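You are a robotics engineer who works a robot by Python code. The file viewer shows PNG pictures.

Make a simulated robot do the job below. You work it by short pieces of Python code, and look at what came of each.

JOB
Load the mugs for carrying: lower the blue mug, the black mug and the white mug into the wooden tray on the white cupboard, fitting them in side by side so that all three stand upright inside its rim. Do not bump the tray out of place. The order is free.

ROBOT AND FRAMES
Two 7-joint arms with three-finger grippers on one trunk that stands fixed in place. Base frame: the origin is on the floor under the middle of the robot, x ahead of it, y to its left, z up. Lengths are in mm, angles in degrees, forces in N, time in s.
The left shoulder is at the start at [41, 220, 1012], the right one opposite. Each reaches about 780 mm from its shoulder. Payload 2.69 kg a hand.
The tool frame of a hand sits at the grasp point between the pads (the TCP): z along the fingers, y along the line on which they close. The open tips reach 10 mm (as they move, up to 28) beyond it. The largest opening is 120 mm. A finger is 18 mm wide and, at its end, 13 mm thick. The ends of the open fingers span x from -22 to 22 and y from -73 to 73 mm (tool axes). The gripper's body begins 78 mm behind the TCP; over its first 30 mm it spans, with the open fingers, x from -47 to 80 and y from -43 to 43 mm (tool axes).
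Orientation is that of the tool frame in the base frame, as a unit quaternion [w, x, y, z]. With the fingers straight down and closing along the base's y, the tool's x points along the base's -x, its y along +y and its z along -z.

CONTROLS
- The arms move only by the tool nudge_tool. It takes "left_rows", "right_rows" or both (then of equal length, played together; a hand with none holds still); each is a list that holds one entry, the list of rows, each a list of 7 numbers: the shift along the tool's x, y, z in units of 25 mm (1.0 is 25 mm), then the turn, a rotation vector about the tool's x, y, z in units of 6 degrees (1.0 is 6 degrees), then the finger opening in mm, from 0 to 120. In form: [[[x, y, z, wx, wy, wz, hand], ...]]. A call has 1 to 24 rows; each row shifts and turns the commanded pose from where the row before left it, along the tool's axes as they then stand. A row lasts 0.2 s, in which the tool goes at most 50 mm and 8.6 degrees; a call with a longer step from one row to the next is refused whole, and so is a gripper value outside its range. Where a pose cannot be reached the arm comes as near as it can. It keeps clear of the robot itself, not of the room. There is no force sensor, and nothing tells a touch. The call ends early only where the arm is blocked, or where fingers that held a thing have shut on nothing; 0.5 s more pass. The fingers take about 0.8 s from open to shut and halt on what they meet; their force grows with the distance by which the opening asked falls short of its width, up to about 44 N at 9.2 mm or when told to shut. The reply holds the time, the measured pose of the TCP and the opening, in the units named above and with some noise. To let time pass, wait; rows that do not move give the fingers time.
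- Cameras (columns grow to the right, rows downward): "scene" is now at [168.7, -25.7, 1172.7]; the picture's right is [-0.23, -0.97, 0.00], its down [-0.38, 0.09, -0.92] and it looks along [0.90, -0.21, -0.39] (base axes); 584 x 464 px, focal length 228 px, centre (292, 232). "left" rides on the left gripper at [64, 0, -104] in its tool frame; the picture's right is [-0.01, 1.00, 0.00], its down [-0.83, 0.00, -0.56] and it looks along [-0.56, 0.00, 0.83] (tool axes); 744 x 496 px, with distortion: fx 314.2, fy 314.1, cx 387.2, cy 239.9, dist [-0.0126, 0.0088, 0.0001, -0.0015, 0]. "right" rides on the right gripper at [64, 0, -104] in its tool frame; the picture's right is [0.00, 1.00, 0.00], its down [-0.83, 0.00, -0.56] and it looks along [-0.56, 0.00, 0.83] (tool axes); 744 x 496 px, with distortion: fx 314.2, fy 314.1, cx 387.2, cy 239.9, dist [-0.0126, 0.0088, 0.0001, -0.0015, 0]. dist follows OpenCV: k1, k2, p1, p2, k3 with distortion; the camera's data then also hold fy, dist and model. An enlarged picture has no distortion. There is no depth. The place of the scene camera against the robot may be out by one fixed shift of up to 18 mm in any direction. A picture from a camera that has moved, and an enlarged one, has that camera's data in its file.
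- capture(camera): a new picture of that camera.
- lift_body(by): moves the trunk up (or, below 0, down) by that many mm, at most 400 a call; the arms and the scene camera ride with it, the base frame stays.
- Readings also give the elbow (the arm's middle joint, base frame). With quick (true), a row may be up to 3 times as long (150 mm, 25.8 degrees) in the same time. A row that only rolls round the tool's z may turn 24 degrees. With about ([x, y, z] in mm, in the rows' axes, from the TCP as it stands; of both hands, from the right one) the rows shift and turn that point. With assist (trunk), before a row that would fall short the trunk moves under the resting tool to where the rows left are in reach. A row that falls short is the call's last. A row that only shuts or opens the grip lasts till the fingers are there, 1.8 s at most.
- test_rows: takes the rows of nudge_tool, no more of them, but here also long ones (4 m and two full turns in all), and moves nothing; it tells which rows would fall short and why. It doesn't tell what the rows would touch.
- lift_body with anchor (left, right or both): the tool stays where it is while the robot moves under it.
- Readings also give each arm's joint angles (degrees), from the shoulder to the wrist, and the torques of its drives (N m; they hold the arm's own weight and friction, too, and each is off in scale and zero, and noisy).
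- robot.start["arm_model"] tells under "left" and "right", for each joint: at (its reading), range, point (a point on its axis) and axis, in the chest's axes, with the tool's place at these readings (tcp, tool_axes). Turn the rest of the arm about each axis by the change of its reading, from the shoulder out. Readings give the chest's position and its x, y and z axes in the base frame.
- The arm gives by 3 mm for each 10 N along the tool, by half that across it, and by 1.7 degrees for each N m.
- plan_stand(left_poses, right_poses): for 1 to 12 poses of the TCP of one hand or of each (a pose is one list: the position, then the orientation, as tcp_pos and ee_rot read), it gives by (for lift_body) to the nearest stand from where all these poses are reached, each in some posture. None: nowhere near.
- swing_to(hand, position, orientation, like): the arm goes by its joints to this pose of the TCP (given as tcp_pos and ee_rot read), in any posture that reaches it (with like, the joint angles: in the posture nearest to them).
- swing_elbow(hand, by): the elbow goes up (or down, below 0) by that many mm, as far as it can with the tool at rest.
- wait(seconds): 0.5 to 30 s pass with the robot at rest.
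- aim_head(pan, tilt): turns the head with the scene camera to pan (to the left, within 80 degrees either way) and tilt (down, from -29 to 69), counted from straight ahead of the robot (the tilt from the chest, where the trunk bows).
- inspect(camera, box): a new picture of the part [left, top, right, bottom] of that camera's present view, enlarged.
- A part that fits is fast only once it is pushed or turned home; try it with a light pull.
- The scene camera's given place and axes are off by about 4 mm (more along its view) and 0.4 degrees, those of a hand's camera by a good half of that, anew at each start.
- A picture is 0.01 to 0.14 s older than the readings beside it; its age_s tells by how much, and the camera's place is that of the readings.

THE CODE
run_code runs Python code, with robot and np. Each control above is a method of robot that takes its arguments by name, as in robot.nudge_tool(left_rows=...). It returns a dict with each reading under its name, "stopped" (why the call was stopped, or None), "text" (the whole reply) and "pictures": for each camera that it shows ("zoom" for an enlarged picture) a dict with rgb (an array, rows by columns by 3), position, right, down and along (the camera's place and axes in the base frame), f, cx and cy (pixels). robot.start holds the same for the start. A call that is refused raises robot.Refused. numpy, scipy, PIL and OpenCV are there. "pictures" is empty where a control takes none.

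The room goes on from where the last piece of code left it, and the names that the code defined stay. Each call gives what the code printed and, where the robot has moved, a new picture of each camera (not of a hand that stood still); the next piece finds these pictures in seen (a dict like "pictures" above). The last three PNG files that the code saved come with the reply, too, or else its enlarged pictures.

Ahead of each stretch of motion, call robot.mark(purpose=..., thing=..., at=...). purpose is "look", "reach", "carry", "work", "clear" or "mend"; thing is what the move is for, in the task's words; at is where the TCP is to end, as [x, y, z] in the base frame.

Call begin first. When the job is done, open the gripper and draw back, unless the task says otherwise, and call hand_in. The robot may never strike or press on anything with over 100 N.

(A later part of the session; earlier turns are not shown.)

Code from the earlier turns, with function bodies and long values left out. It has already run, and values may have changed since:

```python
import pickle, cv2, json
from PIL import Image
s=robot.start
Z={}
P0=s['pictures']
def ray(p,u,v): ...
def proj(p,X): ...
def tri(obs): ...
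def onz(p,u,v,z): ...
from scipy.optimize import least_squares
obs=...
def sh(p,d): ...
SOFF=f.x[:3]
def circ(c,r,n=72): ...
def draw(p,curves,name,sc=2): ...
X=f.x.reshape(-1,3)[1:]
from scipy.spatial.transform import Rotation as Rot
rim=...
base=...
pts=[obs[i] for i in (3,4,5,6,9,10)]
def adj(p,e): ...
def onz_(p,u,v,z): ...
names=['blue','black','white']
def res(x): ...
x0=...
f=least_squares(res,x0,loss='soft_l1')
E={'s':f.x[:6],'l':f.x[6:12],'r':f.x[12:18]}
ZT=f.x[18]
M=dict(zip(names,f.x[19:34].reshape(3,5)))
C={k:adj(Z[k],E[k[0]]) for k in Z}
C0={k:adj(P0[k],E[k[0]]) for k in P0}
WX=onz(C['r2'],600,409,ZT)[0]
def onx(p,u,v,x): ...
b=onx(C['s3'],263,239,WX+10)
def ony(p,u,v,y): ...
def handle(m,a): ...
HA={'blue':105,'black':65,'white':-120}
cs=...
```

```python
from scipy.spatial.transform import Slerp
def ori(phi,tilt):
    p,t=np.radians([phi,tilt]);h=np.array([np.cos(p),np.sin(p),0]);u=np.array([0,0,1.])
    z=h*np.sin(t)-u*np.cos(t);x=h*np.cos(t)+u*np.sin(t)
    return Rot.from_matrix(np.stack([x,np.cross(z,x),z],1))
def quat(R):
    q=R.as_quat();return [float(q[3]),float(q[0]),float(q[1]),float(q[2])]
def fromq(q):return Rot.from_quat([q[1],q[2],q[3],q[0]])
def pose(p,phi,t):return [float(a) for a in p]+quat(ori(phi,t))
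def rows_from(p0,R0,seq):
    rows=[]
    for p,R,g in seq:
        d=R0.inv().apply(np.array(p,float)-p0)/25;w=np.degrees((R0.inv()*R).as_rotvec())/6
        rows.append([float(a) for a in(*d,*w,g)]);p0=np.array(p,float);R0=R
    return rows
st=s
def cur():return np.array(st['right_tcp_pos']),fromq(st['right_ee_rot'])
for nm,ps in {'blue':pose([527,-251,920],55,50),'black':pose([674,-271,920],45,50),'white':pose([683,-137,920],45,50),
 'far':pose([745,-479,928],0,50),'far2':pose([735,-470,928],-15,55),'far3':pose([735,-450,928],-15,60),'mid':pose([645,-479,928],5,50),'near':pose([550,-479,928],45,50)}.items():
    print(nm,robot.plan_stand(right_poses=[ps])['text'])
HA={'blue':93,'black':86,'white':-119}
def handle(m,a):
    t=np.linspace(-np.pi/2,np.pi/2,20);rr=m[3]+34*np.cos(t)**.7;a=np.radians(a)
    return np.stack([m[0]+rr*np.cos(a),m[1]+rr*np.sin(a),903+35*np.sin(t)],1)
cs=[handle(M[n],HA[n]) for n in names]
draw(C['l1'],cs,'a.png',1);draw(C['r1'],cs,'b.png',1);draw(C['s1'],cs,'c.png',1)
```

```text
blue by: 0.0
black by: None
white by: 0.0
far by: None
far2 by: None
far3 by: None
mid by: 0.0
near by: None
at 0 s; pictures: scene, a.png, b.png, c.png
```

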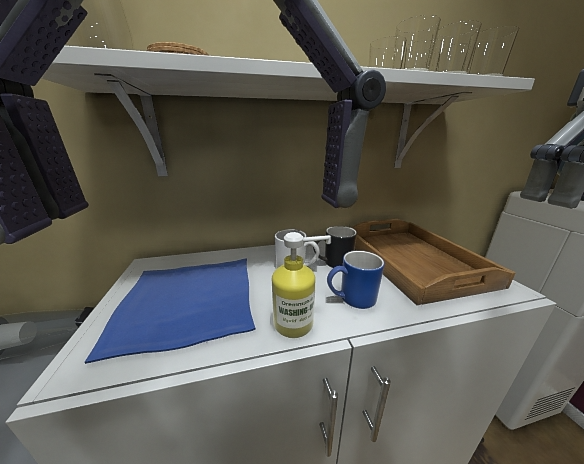

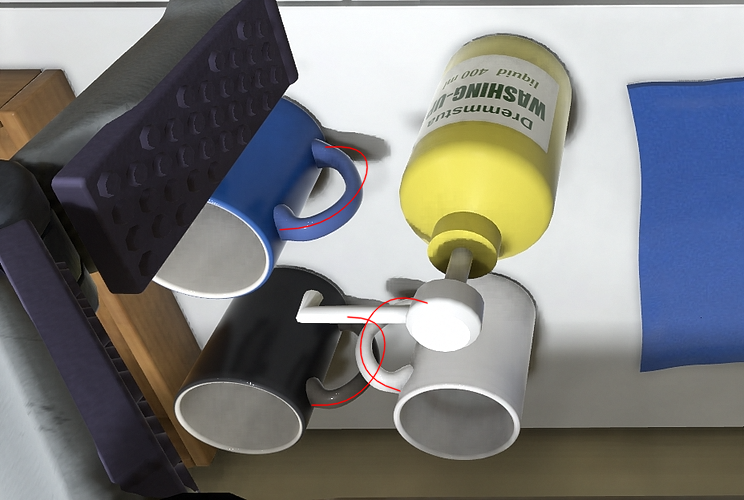

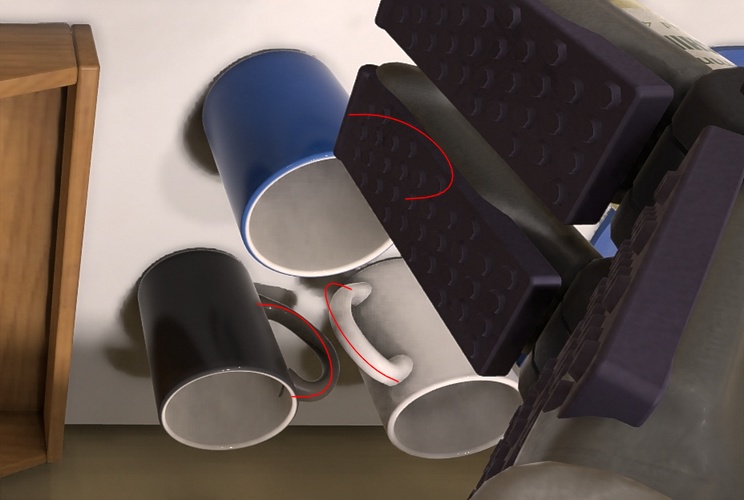

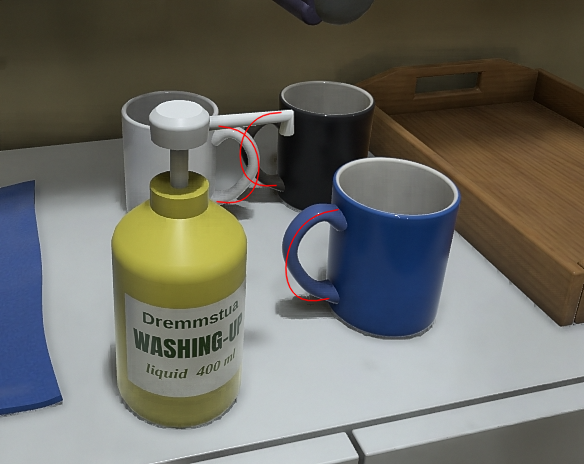

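```python
AM=s['arm_model']['right']
def fk(q,st_=None):
    st_=st_ or st
    R=np.eye(3);t=np.zeros(3);P=[]
    for i in range(7):
        a=np.array(AM['axis'][i]);a=a/np.linalg.norm(a);p=np.array(AM['point'][i])
        P.append(R@p+t)
        Ri=Rot.from_rotvec(a*np.radians(q[i]-AM['at'][i])).as_matrix()
        t=R@(p-Ri@p)+t;R=R@Ri
    P.append(R@np.array(AM['tcp'])+t)
    A=np.array(st_['chest axes']).T;c=np.array(st_['chest position'])
    return np.array(P)@A.T+c, A@R@np.array(AM['tool_axes']).T
P,R=fk(s['right_joint angles']);print(P.round(0),R.round(2))
SH=P[1]
for e in(2,10,20,30,40,60):
    q=list(AM['at']);q[3]=e;P,_=fk(q);print(e,np.linalg.norm(P[5]-P[1]))
def wd(p,phi,t):return np.linalg.norm(np.array(p)-220*ori(phi,t).as_matrix()[:,2]-SH)
for p,L in (([674,-271,920],[(40,50),(40,55),(40,60),(45,55),(45,60),(45,65),(50,60),(50,65),(35,55)]),([700,-470,928],[(-15,55),(-15,60),(-15,65)]),([725,-470,928],[(-15,60),(-18,65),(-18,70)])):
    for phi,t in L:
        print(p,phi,t,round(wd(p,phi,t)),robot.plan_stand(right_poses=[pose(p,phi,t)])['text'])
p0,R0=cur()
seq=[([430,-400,1050],ori(100,20),120),([480,-320,990],ori(50,55),120),([527,-251,920],ori(50,55),120),([527,-251,1000],ori(50,55),120),([600,-340,990],ori(45,55),120),([674,-271,920],ori(45,55),120),([674,-271,990],ori(45,55),120),([700,-470,990],ori(-15,55),120),([700,-470,928],ori(-15,55),120),([725,-470,928],ori(-15,55),120)]
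r=robot.test_rows(right_rows=[rows_from(p0,R0,seq)]);print({k:v for k,v in r.items() if k!='pictures'})
```

```text
[[  42. -155. 1012.]
 [  42. -221. 1012.]
 [  87. -205. 1085.]
 [ 203. -194. 1255.]
 [ 256. -254. 1297.]
 [ 343. -409. 1338.]
 [ 343. -409. 1283.]
 [ 343. -409. 1118.]] [[-1. -0.  0.]
 [-0.  1.  0.]
 [-0.  0. -1.]]
2 560.9383193373512
10 562.848360351652
20 561.385578645598
30 555.6566066131711
40 545.7052760094523
60 513.4720276564697
[674, -271, 920] 40 50 530 by: 0.0
[674, -271, 920] 40 55 522 by: 0.0
[674, -271, 920] 40 60 516 by: -100.0
[674, -271, 920] 45 55 536 by: -100.0
[674, -271, 920] 45 60 531 by: -100.0
[674, -271, 920] 45 65 527 by: -100.0
[674, -271, 920] 50 60 546 by: None
[674, -271, 920] 50 65 543 by: -100.0
[674, -271, 920] 35 55 509 by: 0.0
[700, -470, 928] -15 55 526 by: 0.0
[700, -470, 928] -15 60 515 by: -100.0
[700, -470, 928] -15 65 506 by: -100.0
[725, -470, 928] -15 60 538 by: -100.0
[725, -470, 928] -18 65 528 by: -100.0
[725, -470, 928] -18 70 521 by: -100.0
{'stopped': None, 'text': 'every row is in reach', 'every row is in reach': ''}
at 0 s; pictures: scene
```

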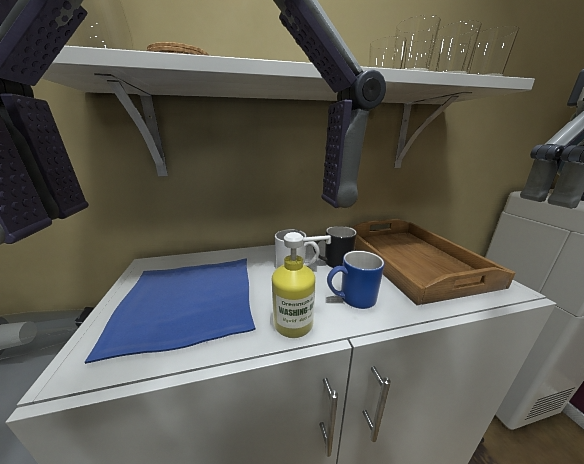

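```python
from scipy.interpolate import BSpline
def curve(ctrl,R0,R1,g0,g1,vmax=36,wmax=8.2,rot=(0,1),ease=(.25,.3),nmin=3):
    ctrl=np.array(ctrl,float);k=min(3,len(ctrl)-1);n=len(ctrl)
    kn=np.r_[np.zeros(k),np.linspace(0,1,n-k+1),np.ones(k)]
    U=np.linspace(0,1,600);Pp=BSpline(kn,ctrl,k)(U)
    L=np.r_[0,np.cumsum(np.linalg.norm(np.diff(Pp,axis=0),axis=1))];S=L/L[-1]
    fr=np.clip((S-rot[0])/(rot[1]-rot[0]),0,1)
    if rot!=(0,1):fr=.5*fr+.5*fr*fr*(3-2*fr)
    ang=np.degrees((R0.inv()*R1).magnitude());sl=Slerp([0,1],Rot.concatenate([R0,R1]))
    T=np.linspace(0,1,400);v=np.minimum(1,np.minimum(.25+.75*T/max(ease[0],1e-6),.15+.85*(1-T)/max(ease[1],1e-6)))
    cs=np.r_[0,np.cumsum((v[1:]+v[:-1])/2)];cs/=cs[-1]
    for N in range(nmin,80):
        ss=np.interp(np.linspace(0,1,N+1),T,cs)
        pp=np.stack([np.interp(ss,S,Pp[:,i]) for i in range(3)],1);ff=np.interp(ss,S,fr)
        if np.linalg.norm(np.diff(pp,axis=0),axis=1).max()<=vmax and np.diff(ff).max()*ang<=wmax:break
    return [(pp[i],sl(ff[i]),g0+(g1-g0)*ss[i]) for i in range(1,N+1)]
CMD=None
def go(seq,test=True):
    global st,CMD
    p0,R0=CMD if CMD else cur()
    rows=rows_from(p0,R0,seq)
    if test:
        t=robot.test_rows(right_rows=[rows])['text']
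        if 'every row is in reach' not in t: print('NOT MOVED',t);return False
    st=robot.nudge_tool(right_rows=[rows]);CMD=(np.array(seq[-1][0],float),seq[-1][1])
    p,R=cur()
    print(len(rows),'rows; stopped',st['stopped'],'t',st['time'],'tcp',p,'err',(p-CMD[0]).round(1),round(np.degrees((R.inv()*CMD[1]).magnitude()),2),'gap',st['right_finger_gap'],'\n q',st['right_joint angles'],'tq',st['right_joint torques'],'elbow',st['right_elbow'],'chest',st['chest position'])
    return st['stopped'] is None
def back(p,R,d):return np.array(p,float)-d*R.as_matrix()[:,2]
plan={'blue':([527,-251,920],50,55,[724,-455,928],-3),'black':([674,-271,920],45,55,[636,-478,928],14),'white':([683,-137,920],38,50,[549,-501,928],28)}
seq=[];up=np.array([0,0,75.])
for n,(g,phi,t,d,ph2) in plan.items():
    R=ori(phi,t);R2=ori(ph2,t)
    seq+=[(back(g,R,100),R,120),(g,R,120),(g+up,R,120),(d+up,R2,120),(d,R2,120),(back(d,R2,100),R2,120)]
    print(n,[round(wd(*a)) for a in((g,phi,t),(g+up,phi,t),(d+up,ph2,t),(d,ph2,t))])
p0,R0=cur()
print(robot.test_rows(right_rows=[rows_from(p0,R0,seq)])['text'])
Rb=ori(50,55);pre=back([527,-251,920],Rb,95)
sq=curve([p0,back([527,-251,920],Rb,170),pre],R0,Rb,120,120,ease=(.15,.2))
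print(len(sq),robot.test_rows(right_rows=[rows_from(p0,R0,sq)])['text'])
for p,R,g in sq[::3]:print(p.round(),back(p,R,220).round(),round(np.linalg.norm(back(p,R,220)-SH)))
```

```text
blue [407, 420, 563, 552]
black [536, 546, 529, 518]
white [511, 524, 525, 511]
every row is in reach
20 every row is in reach
[ 345. -409. 1114.] [ 347. -414. 1334.] 484
[ 365. -397. 1092.] [ 377. -438. 1308.] 497
[ 390. -382. 1067.] [ 397. -466. 1270.] 503
[ 414. -366. 1041.] [ 401. -486. 1225.] 495
[ 438. -348. 1016.] [ 392. -490. 1178.] 472
[ 461. -328.  992.] [ 375. -475. 1132.] 436
[ 475. -313.  976.] [ 363. -452. 1104.] 406
at 0 s; pictures: scene
```

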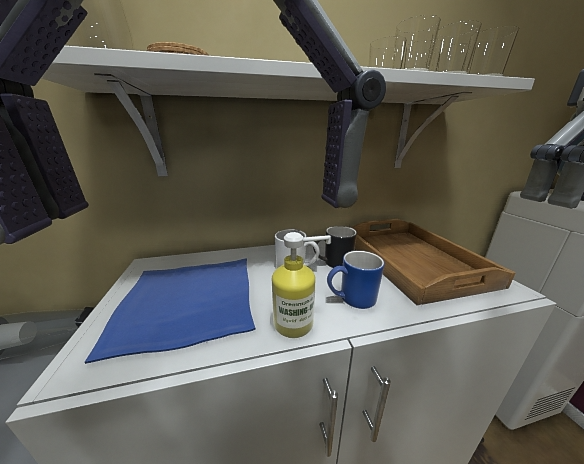

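```python
Rb=ori(50,59);gb=np.array([527,-251,920.])
sq=curve([p0,back(gb,Rb,165),back(gb,Rb,90)],R0,Rb,120,120,ease=(.15,.2))
robot.mark(purpose='reach',thing='blue mug',at=gb.tolist())
go(sq)
```

```text
20 rows; stopped None t 4.5 tcp [ 478.5 -309.5  967.3] err [1.1 0.6 0.9] 0.27 gap 120.0 
 q [155.9, -1.8, -54.4, 101.4, 91.7, -95.8, 46.9] tq [15.19, -4.05, -4.92, -3.52, 1.11, -0.98, 0.05] elbow [260.1, -232.3, 1204.5] chest [23.4, -0.4, 1019.4]
at 5 s; pictures: scene, right
```

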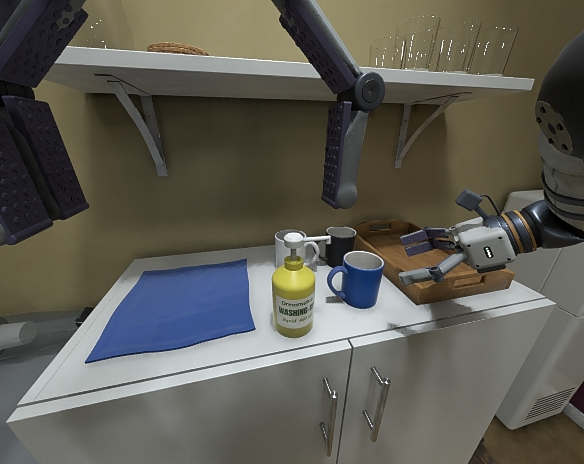

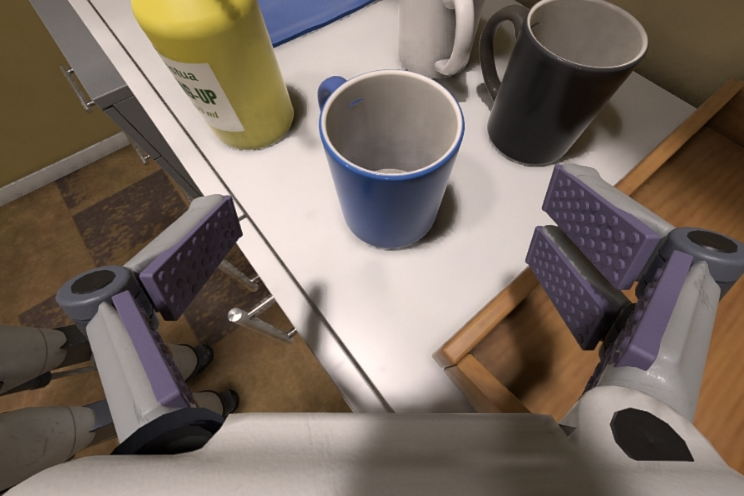

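```python
H1=seen['right']
def rect(x0,x1,y0,y1,z):
    c=np.array([[x0,y0,z],[x1,y0,z],[x1,y1,z],[x0,y1,z],[x0,y0,z]],float)
    return np.concatenate([np.linspace(c[i],c[i+1],20) for i in range(4)])
def draw(p,curves,name,sc=2):
    im=cv2.resize(np.ascontiguousarray(p['rgb']),None,fx=sc,fy=sc,interpolation=cv2.INTER_CUBIC)
    for Cc in curves:
        D=Cc-p['position'];ok=(D@p['along'])/np.linalg.norm(D,axis=1)>.45
        q=((proj(p,Cc)+.5)*sc-.5)
        for i in range(len(q)-1):
            if ok[i] and ok[i+1]:cv2.line(im,tuple(int(a*16) for a in q[i]),tuple(int(a*16) for a in q[i+1]),(255,0,0),1,cv2.LINE_AA,4)
    Image.fromarray(im).save(name)
cs=[rect(476,812,-355,-600,897)]
for n in names:
    m=M[n];cs+=[circ(m[:3],m[3]),circ([m[0],m[1],855],37),handle(m,HA[n])]
draw(H1,cs,'a.png')
```

```text
at 5 s; pictures: a.png
```

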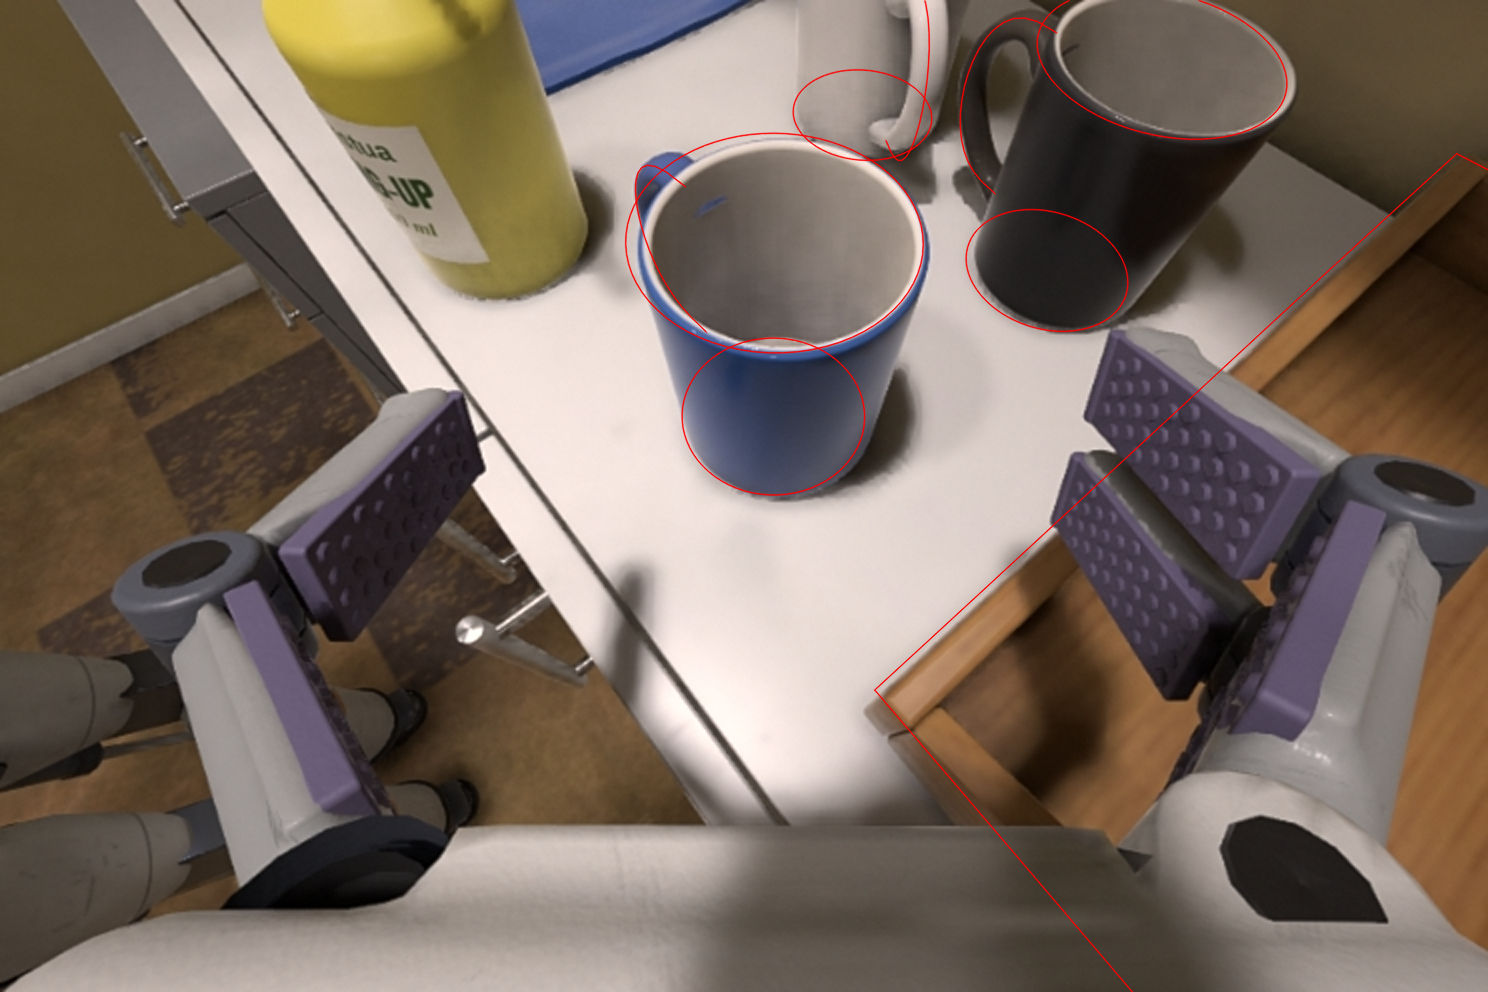

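```python
gb=np.array([528,-252.5,918.5])
robot.mark(purpose='reach',thing='blue mug',at=gb.tolist())
CMD=(cur()[0],CMD[1])
sq=curve([CMD[0],gb],Rb,Rb,120,108,vmax=26,ease=(.2,.5))+[(gb,Rb,69)]
go(sq)
zz=robot.inspect(camera='scene',box=[290,190,470,330])
```

```text
6 rows; stopped None t 7.0 tcp [ 526.9 -252.2  918.5] err [-1.1  0.3  0. ] 0.16 gap 78.5 
 q [149.7, -7.1, -45.4, 99.3, 101.6, -88.0, 48.2] tq [15.49, -2.61, -4.93, -3.23, 0.72, -0.78, 0.1] elbow [282.3, -205.1, 1174.8] chest [23.5, -0.4, 1018.7]
at 7 s; pictures: scene, right, 042_zoom.png
```

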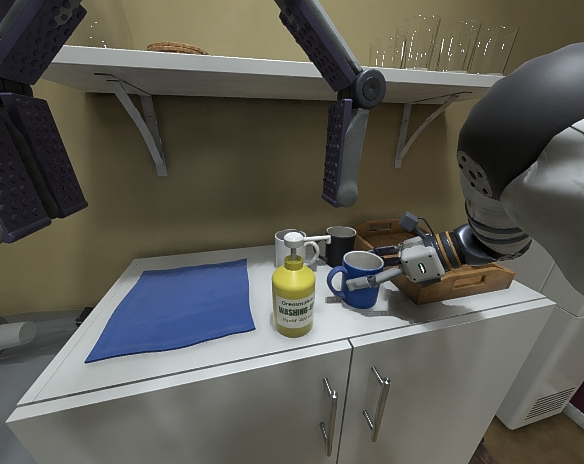

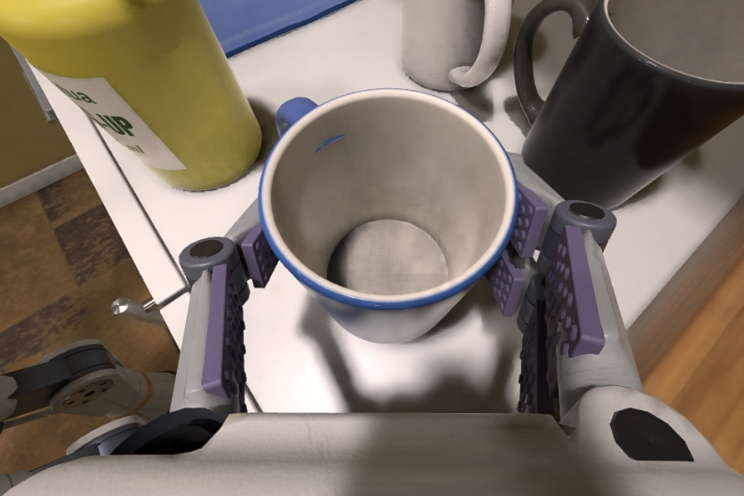

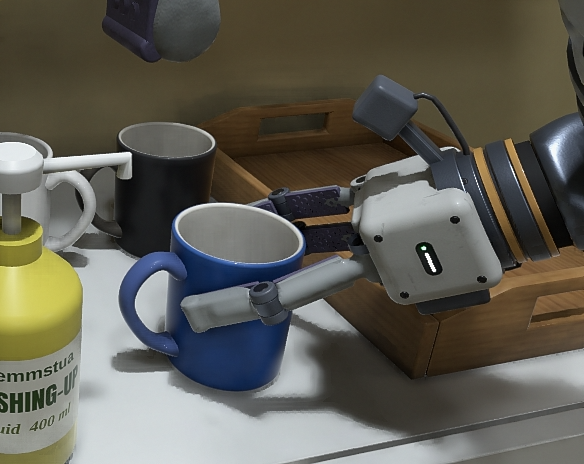

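```python
H2=seen['right'];stG=st
def fitcirc(p,uv,r=None,z=None,x0=(600,-300,945)):
    def rs(x):
        zz=z if z is not None else x[2];rr=r if r is not None else x[2]
        X=np.array([onz_(p,u,v,zz) for u,v in uv]);return np.hypot(X[:,0]-x[0],X[:,1]-x[1])-rr
    f=least_squares(rs,x0);return f.x.round(1),np.abs(f.fun).max().round(1)
uv=[(259,195),(275,143),(320,105),(388,89),(455,104),(502,145),(520,200),(505,250),(455,294),(388,309),(320,293),(275,250)]
print(fitcirc(H2,uv,r=40,x0=(527,-252,946)))
za=robot.inspect(camera='scene',box=[360,212,430,262])['pictures']['zoom'];zb=robot.inspect(camera='scene',box=[385,268,455,318])['pictures']['zoom']
def crop(p,box,sc,name):
    l,t,r,b=box;im=cv2.resize(np.ascontiguousarray(p['rgb'][t:b,l:r]),None,fx=sc,fy=sc,interpolation=cv2.INTER_CUBIC)
    im=(255*(im/255.)**.6).astype(np.uint8);Image.fromarray(im).save(name)
    q=dict(p);q['rgb']=im;q['f']=p['f']*sc;q['fy']=p.get('fy',p['f'])*sc;q['cx']=(p['cx']-l+.5)*sc-.5;q['cy']=(p['cy']-t+.5)*sc-.5;return q
ca=crop(C['s2'],(0,70,584,380),2.5,'a.png');cb=crop(C['r2'],(200,330,620,480),3.5,'b.png');cc=crop(H1,(600,60,744,200),5,'c.png')
```

```text
(array([ 527.6, -251.3,  946.8]), np.float64(0.4))
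at 7 s; pictures: a.png, b.png, c.png
```

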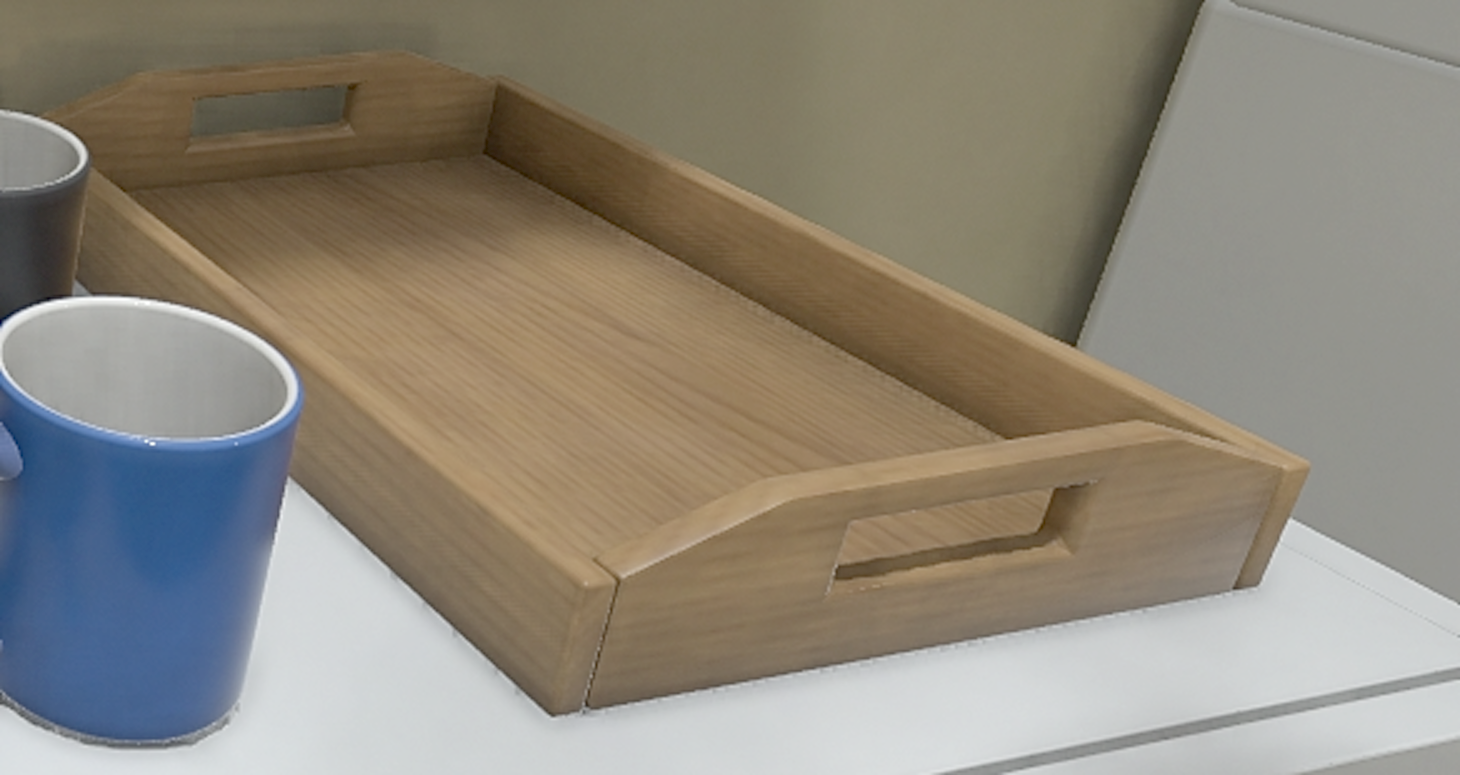

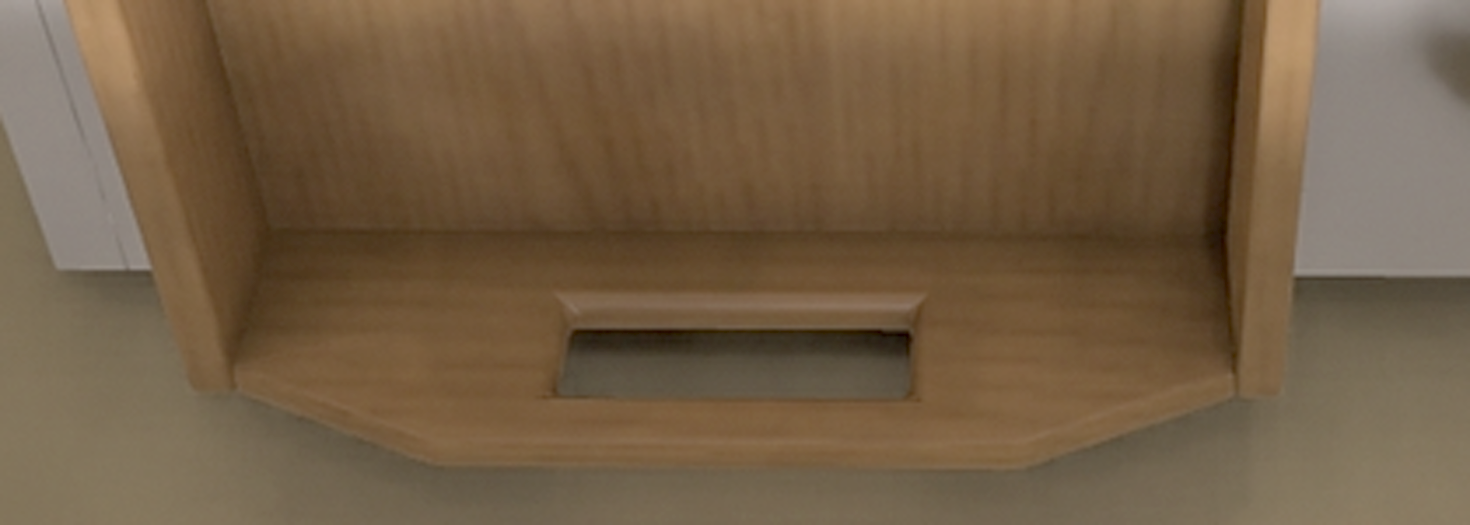

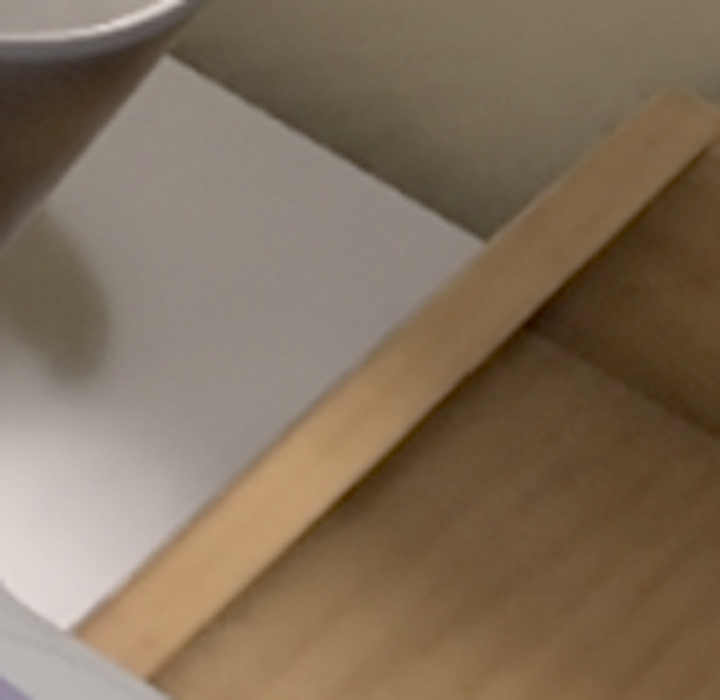

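```python
def vh(p,top,bot,z=897):
    T=onz_(p,*top,z)
    f=least_squares(lambda h:proj(p,T-[0,0,h[0]])[0]-bot,[40]);return T.round(1),f.x.round(1),f.fun.round(1)
print('outer near left',vh(ca,(617,580),(586,708)),'outer near right',vh(ca,(1283,469),(1234,590)))
print('inner far right',vh(ca,(498,81),(484,154)),vh(cb,(233,374),(270,229)),vh(cb,(1238,376),(1226,237)))
Rb2=ori(-9,59);db=np.array([722,-456,925.])
sq=curve([gb,gb+[0,0,55],gb+[2,-25,72],[585,-420,992],db+[-12,0,55],db+[0,0,40],db+[0,0,14]],Rb,Rb2,69,69,vmax=34,rot=(.1,.85))
print(len(sq),robot.test_rows(right_rows=[rows_from(gb,Rb,sq)])['text'])
for p,R,g in sq:print(p.round(),back(p,R,220).round(),round(np.linalg.norm(back(p,R,220)-SH)))
```

```text
outer near left (array([ 478.1, -366.8,  897. ]), array([41.5]), array([-4. , -1.1])) outer near right (array([ 477.7, -593.5,  897. ]), array([41.8]), array([-3.7, -1.6]))
inner far right (array([ 805.3, -594.6,  897. ]), array([36.]), array([-1.7, -0.4])) (array([ 803.5, -591.3,  897. ]), array([36.4]), array([4.8, 1.4])) (array([ 803.8, -365.5,  897. ]), array([35.2]), array([ 2.6, -0.2]))
16 every row is in reach
[ 528. -253.  929.] [ 407. -397. 1042.] 406
[ 528. -254.  945.] [ 407. -398. 1059.] 409
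[ 529. -259.  966.] [ 405. -401. 1080.] 411
[ 534. -280.  983.] [ 400. -412. 1097.] 415
[ 543. -308.  988.] [ 396. -426. 1101.] 419
[ 554. -337.  990.] [ 394. -435. 1103.] 422
[ 568. -364.  991.] [ 396. -440. 1104.] 426
[ 585. -389.  990.] [ 404. -441. 1104.] 434
[ 607. -411.  989.] [ 420. -438. 1102.] 446
[ 632. -428.  987.] [ 443. -432. 1100.] 462
[ 660. -440.  984.] [ 472. -426. 1097.] 484
[ 687. -449.  979.] [ 500. -421. 1093.] 507
[ 709. -454.  972.] [ 522. -424. 1086.] 527
[ 720. -456.  959.] [ 534. -426. 1072.] 536
[ 722. -456.  946.] [ 536. -426. 1060.] 537
[ 722. -456.  939.] [ 536. -427. 1052.] 536
at 7 s; pictures: scene
```

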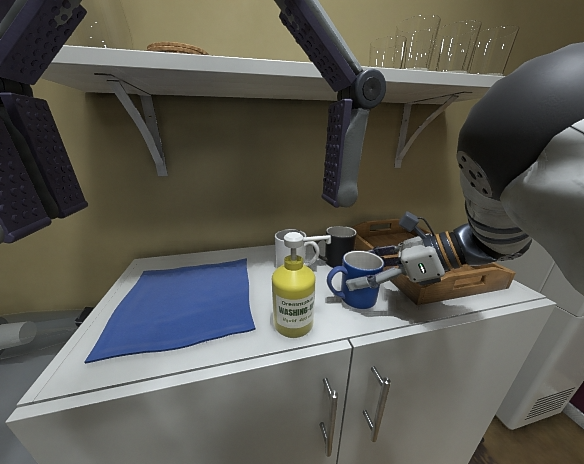

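```python
db=np.array([722,-456,924.])
robot.mark(purpose='carry',thing='blue mug',at=db.tolist())
go(sq)
zz=robot.inspect(camera='scene',box=[330,190,490,310])
```

```text
16 rows; stopped stopped in row 8 (right hand): the held thing left the tool; the commanded pose is now the measured one t 8.8 tcp [ 575.8 -375.8  990.5] err [-146.2   80.2   51.5] 29.49 gap 69.2 
 q [153.8, -3.9, -54.9, 91.8, 107.0, -73.2, 71.7] tq [16.04, -4.41, -5.64, -4.32, 1.48, -0.39, 0.08] elbow [268.8, -223.8, 1195.7] chest [21.7, 0.3, 1019.2]
at 9 s; pictures: scene, right, 050_zoom.png
```

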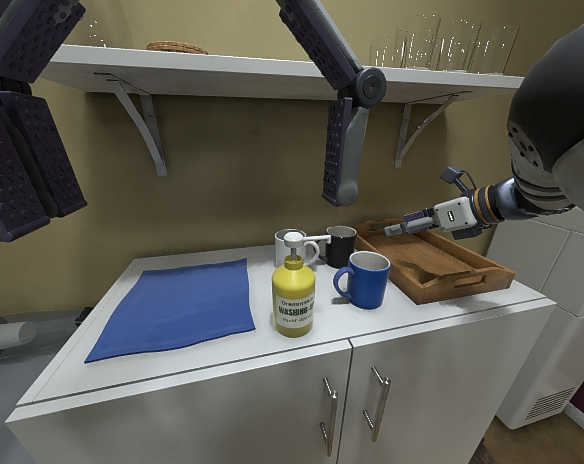

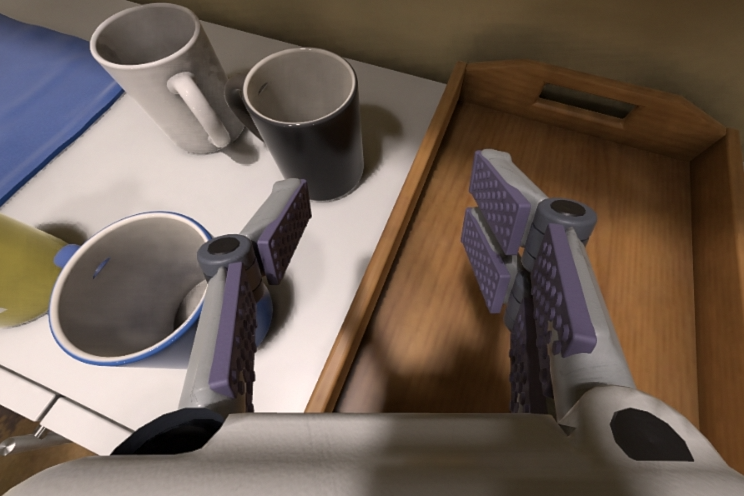

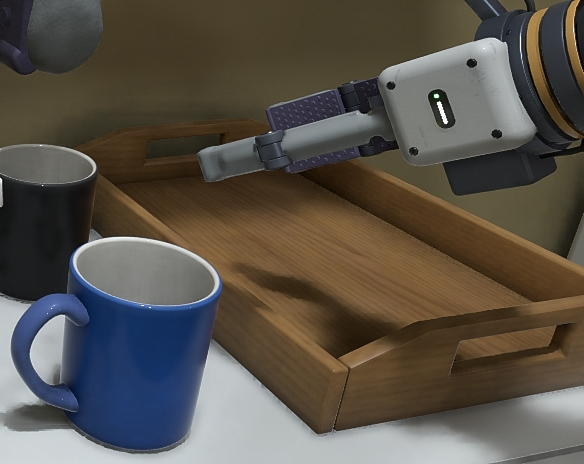

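```python
H3=seen['right'];S3=adj(zz['pictures']['zoom'],E['s']);CMD=None
print(st['text'])
uv=[(49,312),(58,277),(85,242),(120,220),(155,211),(190,217),(207,232),(56,341),(80,361),(110,366),(145,358),(180,336)]
print(fitcirc(H3,uv,r=40,x0=(527,-252,946)),fitcirc(H3,uv,z=946,x0=(527,-252,40)))
uv=[(70,260),(85,242),(120,237),(170,246),(210,265),(222,285),(205,305),(160,311),(110,297),(80,280)]
print(fitcirc(S3,uv,z=947.5,x0=(527,-252,40)))
mb=fitcirc(H3,[(49,312),(58,277),(85,242),(120,220),(155,211),(190,217),(207,232),(56,341),(80,361),(110,366),(145,358),(180,336)],z=946,x0=(527,-252,40))[0]
M['blue']=np.array([mb[0],mb[1],946.5,40,37]);HA['blue']=97;HA['white']=-116
cs=[rect(476,812,-355,-600,897)]
for n in names:
    m=M[n];cs+=[circ(m[:3],m[3]),circ([m[0],m[1],855],37),handle(m,HA[n])]
draw(H3,cs,'a.png');draw(S3,cs,'b.png')
crop(H2,(160,70,640,400),3,'c.png');
```

```text
time: 8.8
left_tcp_pos: [279.9, -0.9, 1151.8]
left_ee_rot: [0.001, 0.0, 1.0, 0.0]
left_finger_gap: 120.1
left_joint angles: [169.8, 7.3, 87.2, 71.9, -34.4, -109.9, 73.6]
left_joint torques: [8.77, 3.42, 3.23, -4.32, 0.05, -0.1, 0.02]
left_elbow: [196.4, 228.4, 1259.7]
right_tcp_pos: [575.8, -375.8, 990.5]
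right_ee_rot: [-0.089, 0.857, 0.154, 0.484]
right_finger_gap: 69.2
right_joint angles: [153.8, -3.9, -54.9, 91.8, 107.0, -73.2, 71.7]
right_joint torques: [16.04, -4.41, -5.64, -4.32, 1.48, -0.39, 0.08]
right_elbow: [268.8, -223.8, 1195.7]
right joints allow a turn about the tool's z of: [100.0, -280.0]
trunk travel left (down, up): [-378.0, 59.0]
chest position: [21.7, 0.3, 1019.2]
chest axes: [[0.9301, 0.0, -0.3673], [0.0, 1.0, 0.0], [0.3673, -0.0001, 0.9301]]
head pan, tilt: [-13.5, 22.7]
stopped in row 8 (right hand): the held thing left the tool; the commanded pose is now the measured one
(array([ 525.5, -259.6,  946.9]), np.float64(0.7)) (array([ 525.6, -258.8,   40.2]), np.float64(0.7))
(array([ 522.9, -261.4,   39.2]), np.float64(2.0))
at 9 s; pictures: a.png, b.png, c.png
```

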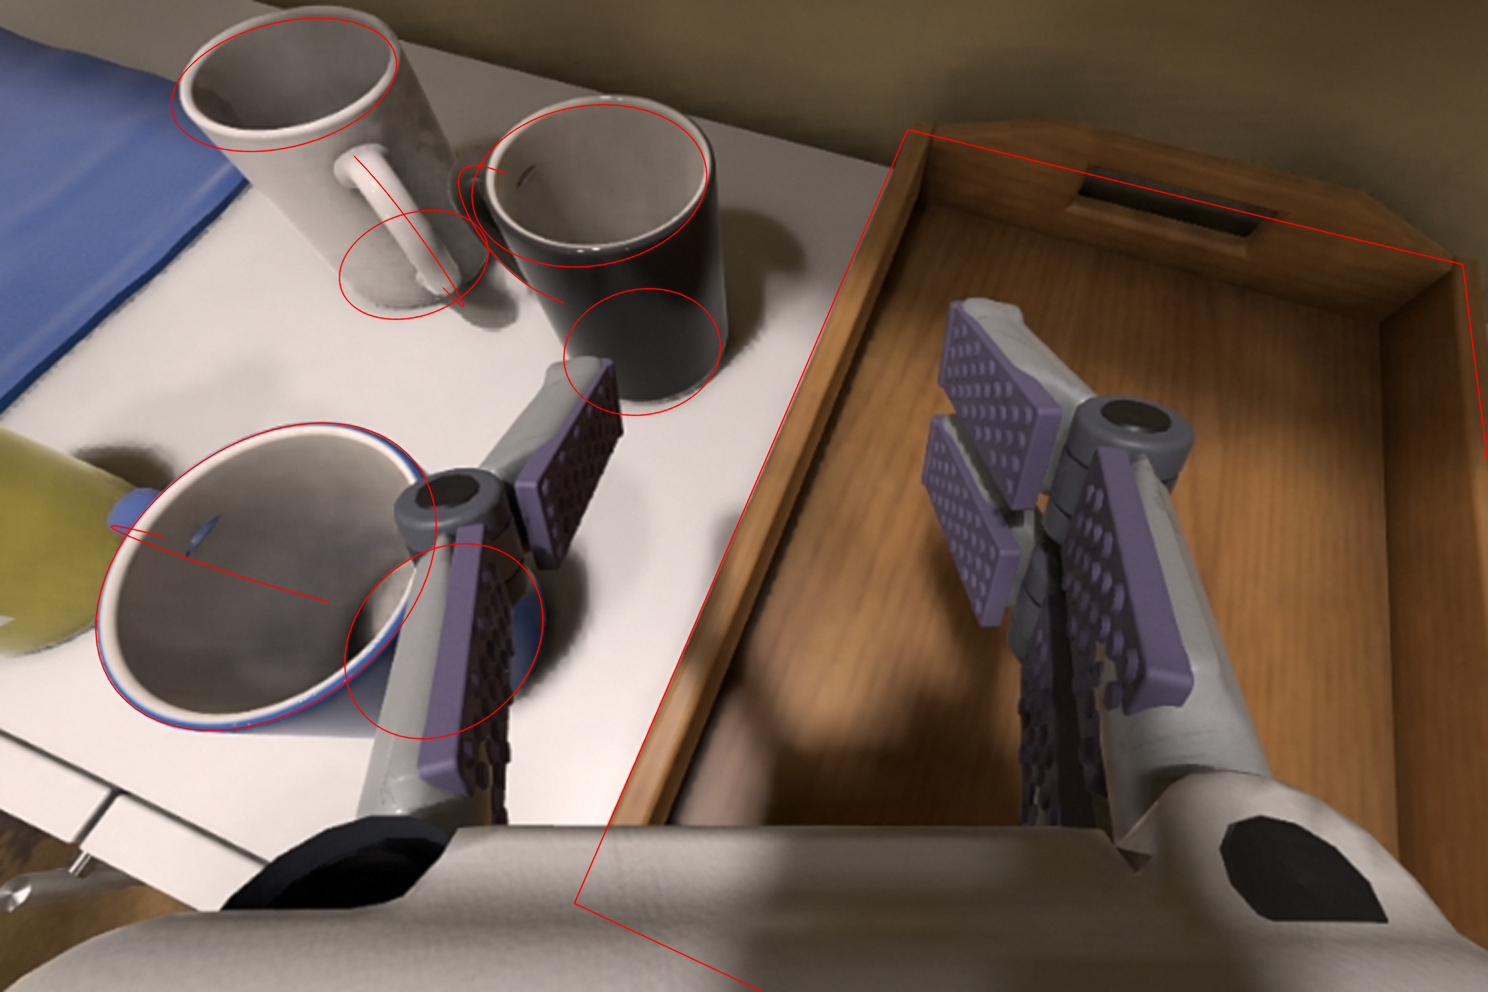

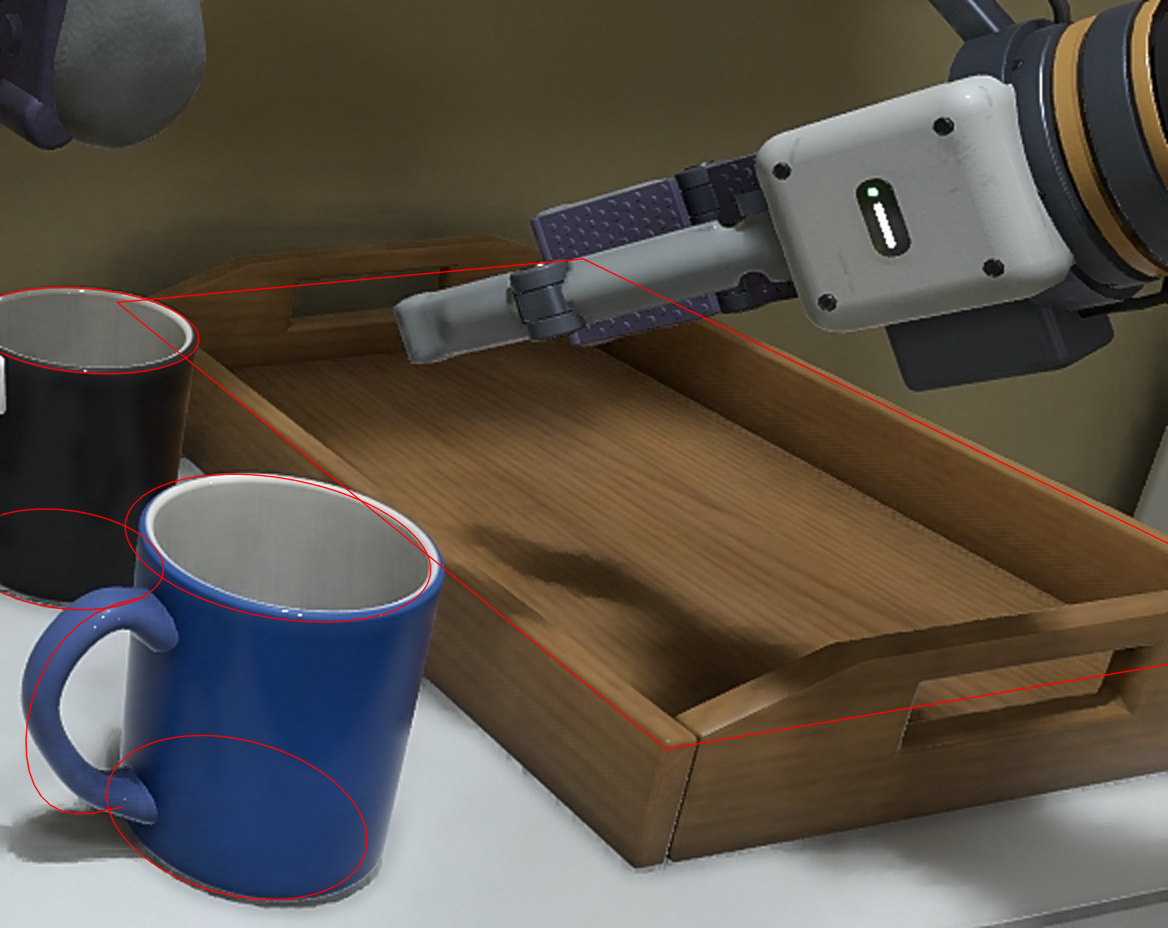

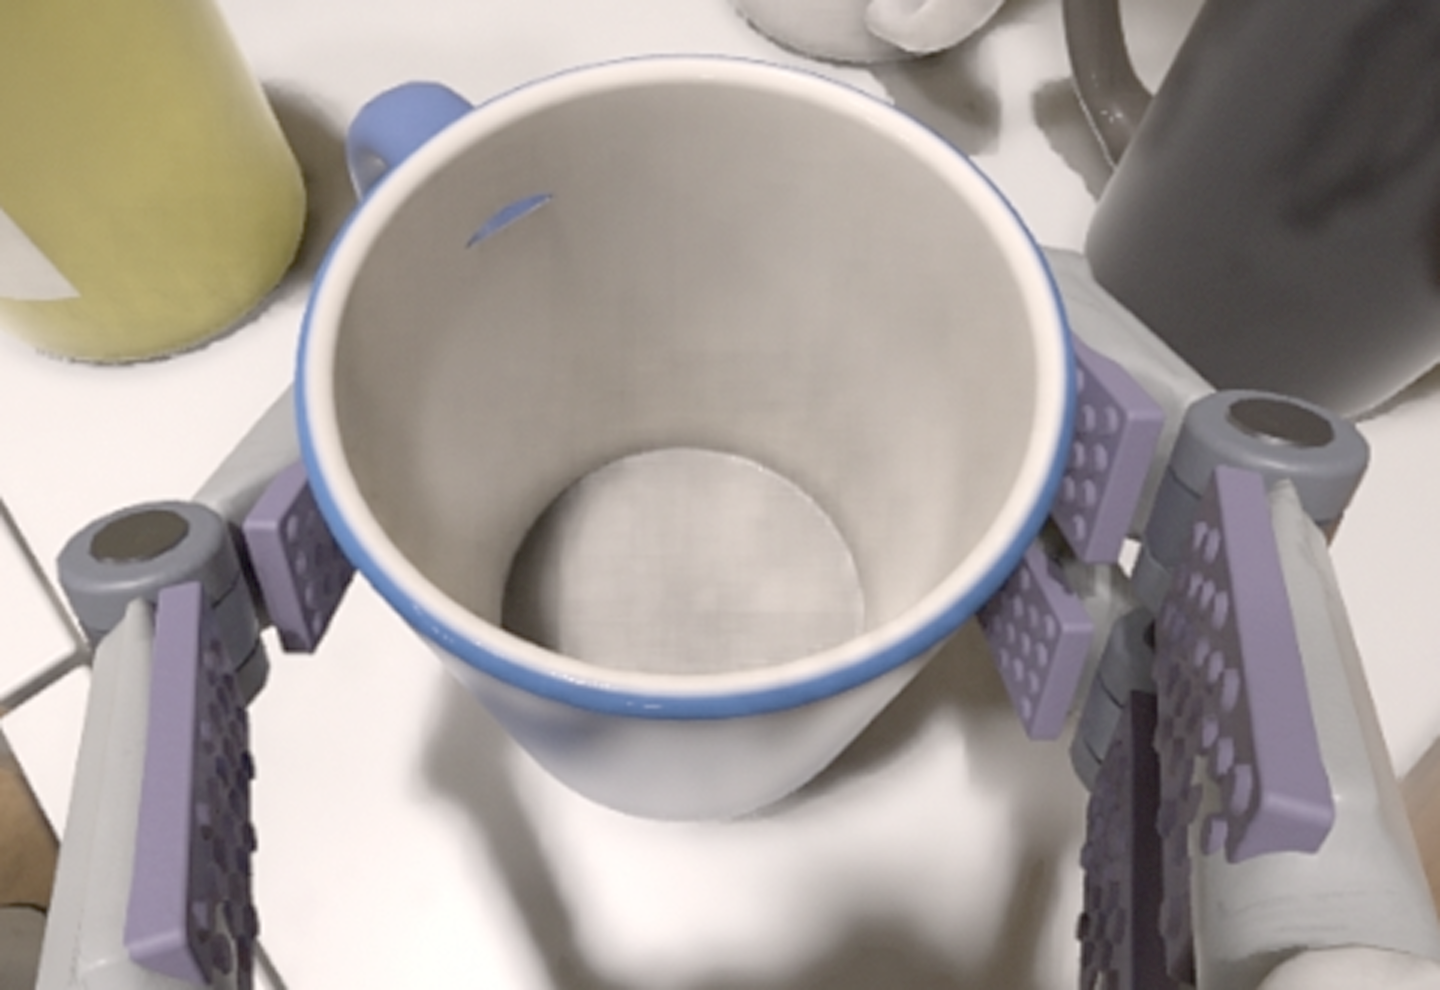

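```python
from scipy.spatial import cKDTree
def box(x,y,z,d=4):
    g=[np.linspace(min(a),max(a),max(2,int(abs(a[1]-a[0])/d)+2)) for a in(x,y,z)]
    G=np.stack(np.meshgrid(*g,indexing='ij'),-1);m=np.ones(G.shape[:3],bool);m[1:-1,1:-1,1:-1]=False;return G[m]
BODY=np.concatenate([box((-47,80),(-43,43),(-150,-78),6),box((-45,45),(-45,45),(-260,-150),8)])
def hand(g):
    tip=np.interp(g,[50,80,100,120],[28,25,19,10]);L=[BODY]
    for sg,w in((-1,9),(1,22)):
        L+=[box((-w,w),(sg*g/2,sg*(g/2+14)),(tip-42,tip)),box((-w-2,w+2),(sg*g/2,sg*(g/2+22)),(tip-60,tip-40))]
        for f_ in(.25,.5,.75):
            y=(g/2+11)*(1-f_)+35*f_;z=(tip-50)*(1-f_)-85*f_
            L+=[box((-w,w),(sg*(y-10),sg*(y+10)),(z-7,z+7))]
    return np.concatenate(L)
def mugpts(x,y,zb,a):
    body=np.concatenate([circ([x,y,zb+h],38.5+1.5*h/93,90) for h in np.linspace(0,93,32)])
    t=np.linspace(-np.pi/2,np.pi/2,40);rr=40+34*np.abs(np.cos(t))**.7;a=np.radians(a)
    hd=np.concatenate([np.stack([x+rr*np.cos(a)-w*np.sin(a),y+rr*np.sin(a)+w*np.cos(a),zb+50+36*np.sin(t)],1) for w in(-6,0,6)])
    return body,hd
TRAY=np.concatenate([box((476,814),(-355,-366),(855,897)),box((476,814),(-592,-603),(855,897)),box((476,487),(-366,-592),(855,897)),box((803,814),(-366,-592),(855,897)),box((476,487),(-400,-555),(897,917)),box((803,814),(-400,-555),(897,917)),box((476,487),(-378,-580),(897,907))])
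BOT=np.concatenate([circ([485,-95,z],38 if z<990 else 18) for z in np.arange(855,1042,4)]+[box((482,500),(-95,-165),(1005,1030))])
W={'blue':(524.5,-260,854,98),'black':(677,-271.5,854,86),'white':(686,-138,854,-116)}
def clear(seq,held=None,gp=None):
    O={'tray':TRAY,'bottle':BOT}
    for n,w in W.items():
        if n!=held:O[n],O[n+'_h']=mugpts(*w)
    T={k:cKDTree(v) for k,v in O.items()};out={k:(999,0) for k in O}
    hp=gp[1].inv().apply(np.concatenate(mugpts(*W[held]))-gp[0]) if held else None
    for i,(p,R,g) in enumerate(seq):
        Hh=hand(80 if held else max(g,80))
        if held:Hh=np.concatenate([Hh,hp])
        X=R.apply(Hh)+p
        for k in O:
            d=T[k].query(X,distance_upper_bound=80)[0].min()
            if d<out[k][0]:out[k]=(round(float(d)),i)
    print(len(seq),'rows; clear',{k:v for k,v in out.items() if v[0]<999})
Rb=ori(54,55);gb=np.array([525,-259.5,908.]);p0,R0=cur()
sq=curve([p0,[525,-368,992],back(gb,Rb,140),back(gb,Rb,85),back(gb,Rb,40),gb],R0,Rb,120,120,vmax=30,rot=(0,.55),ease=(.2,.35))
sq=[(p,R,114) for p,R,g in sq]
clear(sq);print(robot.test_rows(right_rows=[rows_from(p0,R0,sq)])['text'])
for p,R,g in sq:print(p.round())
```

```text
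12 rows; clear {'tray': (17, 11), 'bottle': (73, 11), 'blue': (15, 11), 'blue_h': (33, 11), 'black': (42, 11)}
every row is in reach
[ 566. -374.  991.]
[ 548. -371.  991.]
[ 524. -366.  991.]
[ 500. -360.  989.]
[ 478. -349.  983.]
[ 475. -330.  969.]
[ 486. -313.  954.]
[ 498. -297.  940.]
[ 509. -282.  928.]
[ 516. -271.  918.]
[ 522. -264.  912.]
[ 525. -260.  908.]
at 9 s; pictures: scene
```

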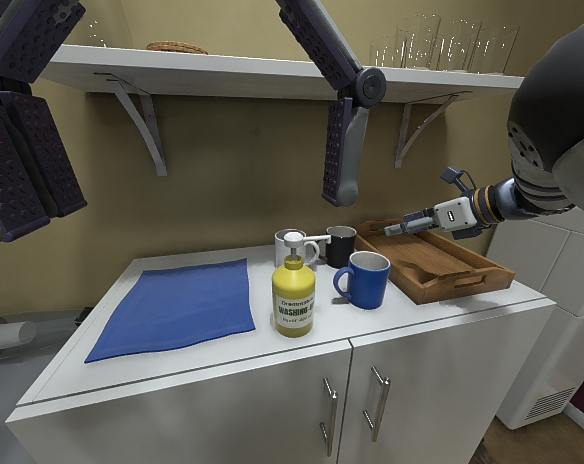

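```python
robot.mark(purpose='mend',thing='blue mug',at=gb.tolist())
go(sq+[(gb,Rb,0)])
zz=robot.inspect(camera='scene',box=[290,190,470,330])
```

```text
13 rows; stopped None t 12.8 tcp [ 522.4 -260.3  908.8] err [-2.6 -0.8  0.8] 0.53 gap 77.4 
 q [149.0, -5.4, -45.4, 95.5, 96.2, -87.2, 48.2] tq [16.26, -2.69, -4.74, -3.87, 1.08, -0.88, 0.08] elbow [283.3, -211.9, 1173.7] chest [21.7, 0.3, 1019.0]
at 13 s; pictures: scene, right, 056_zoom.png
```

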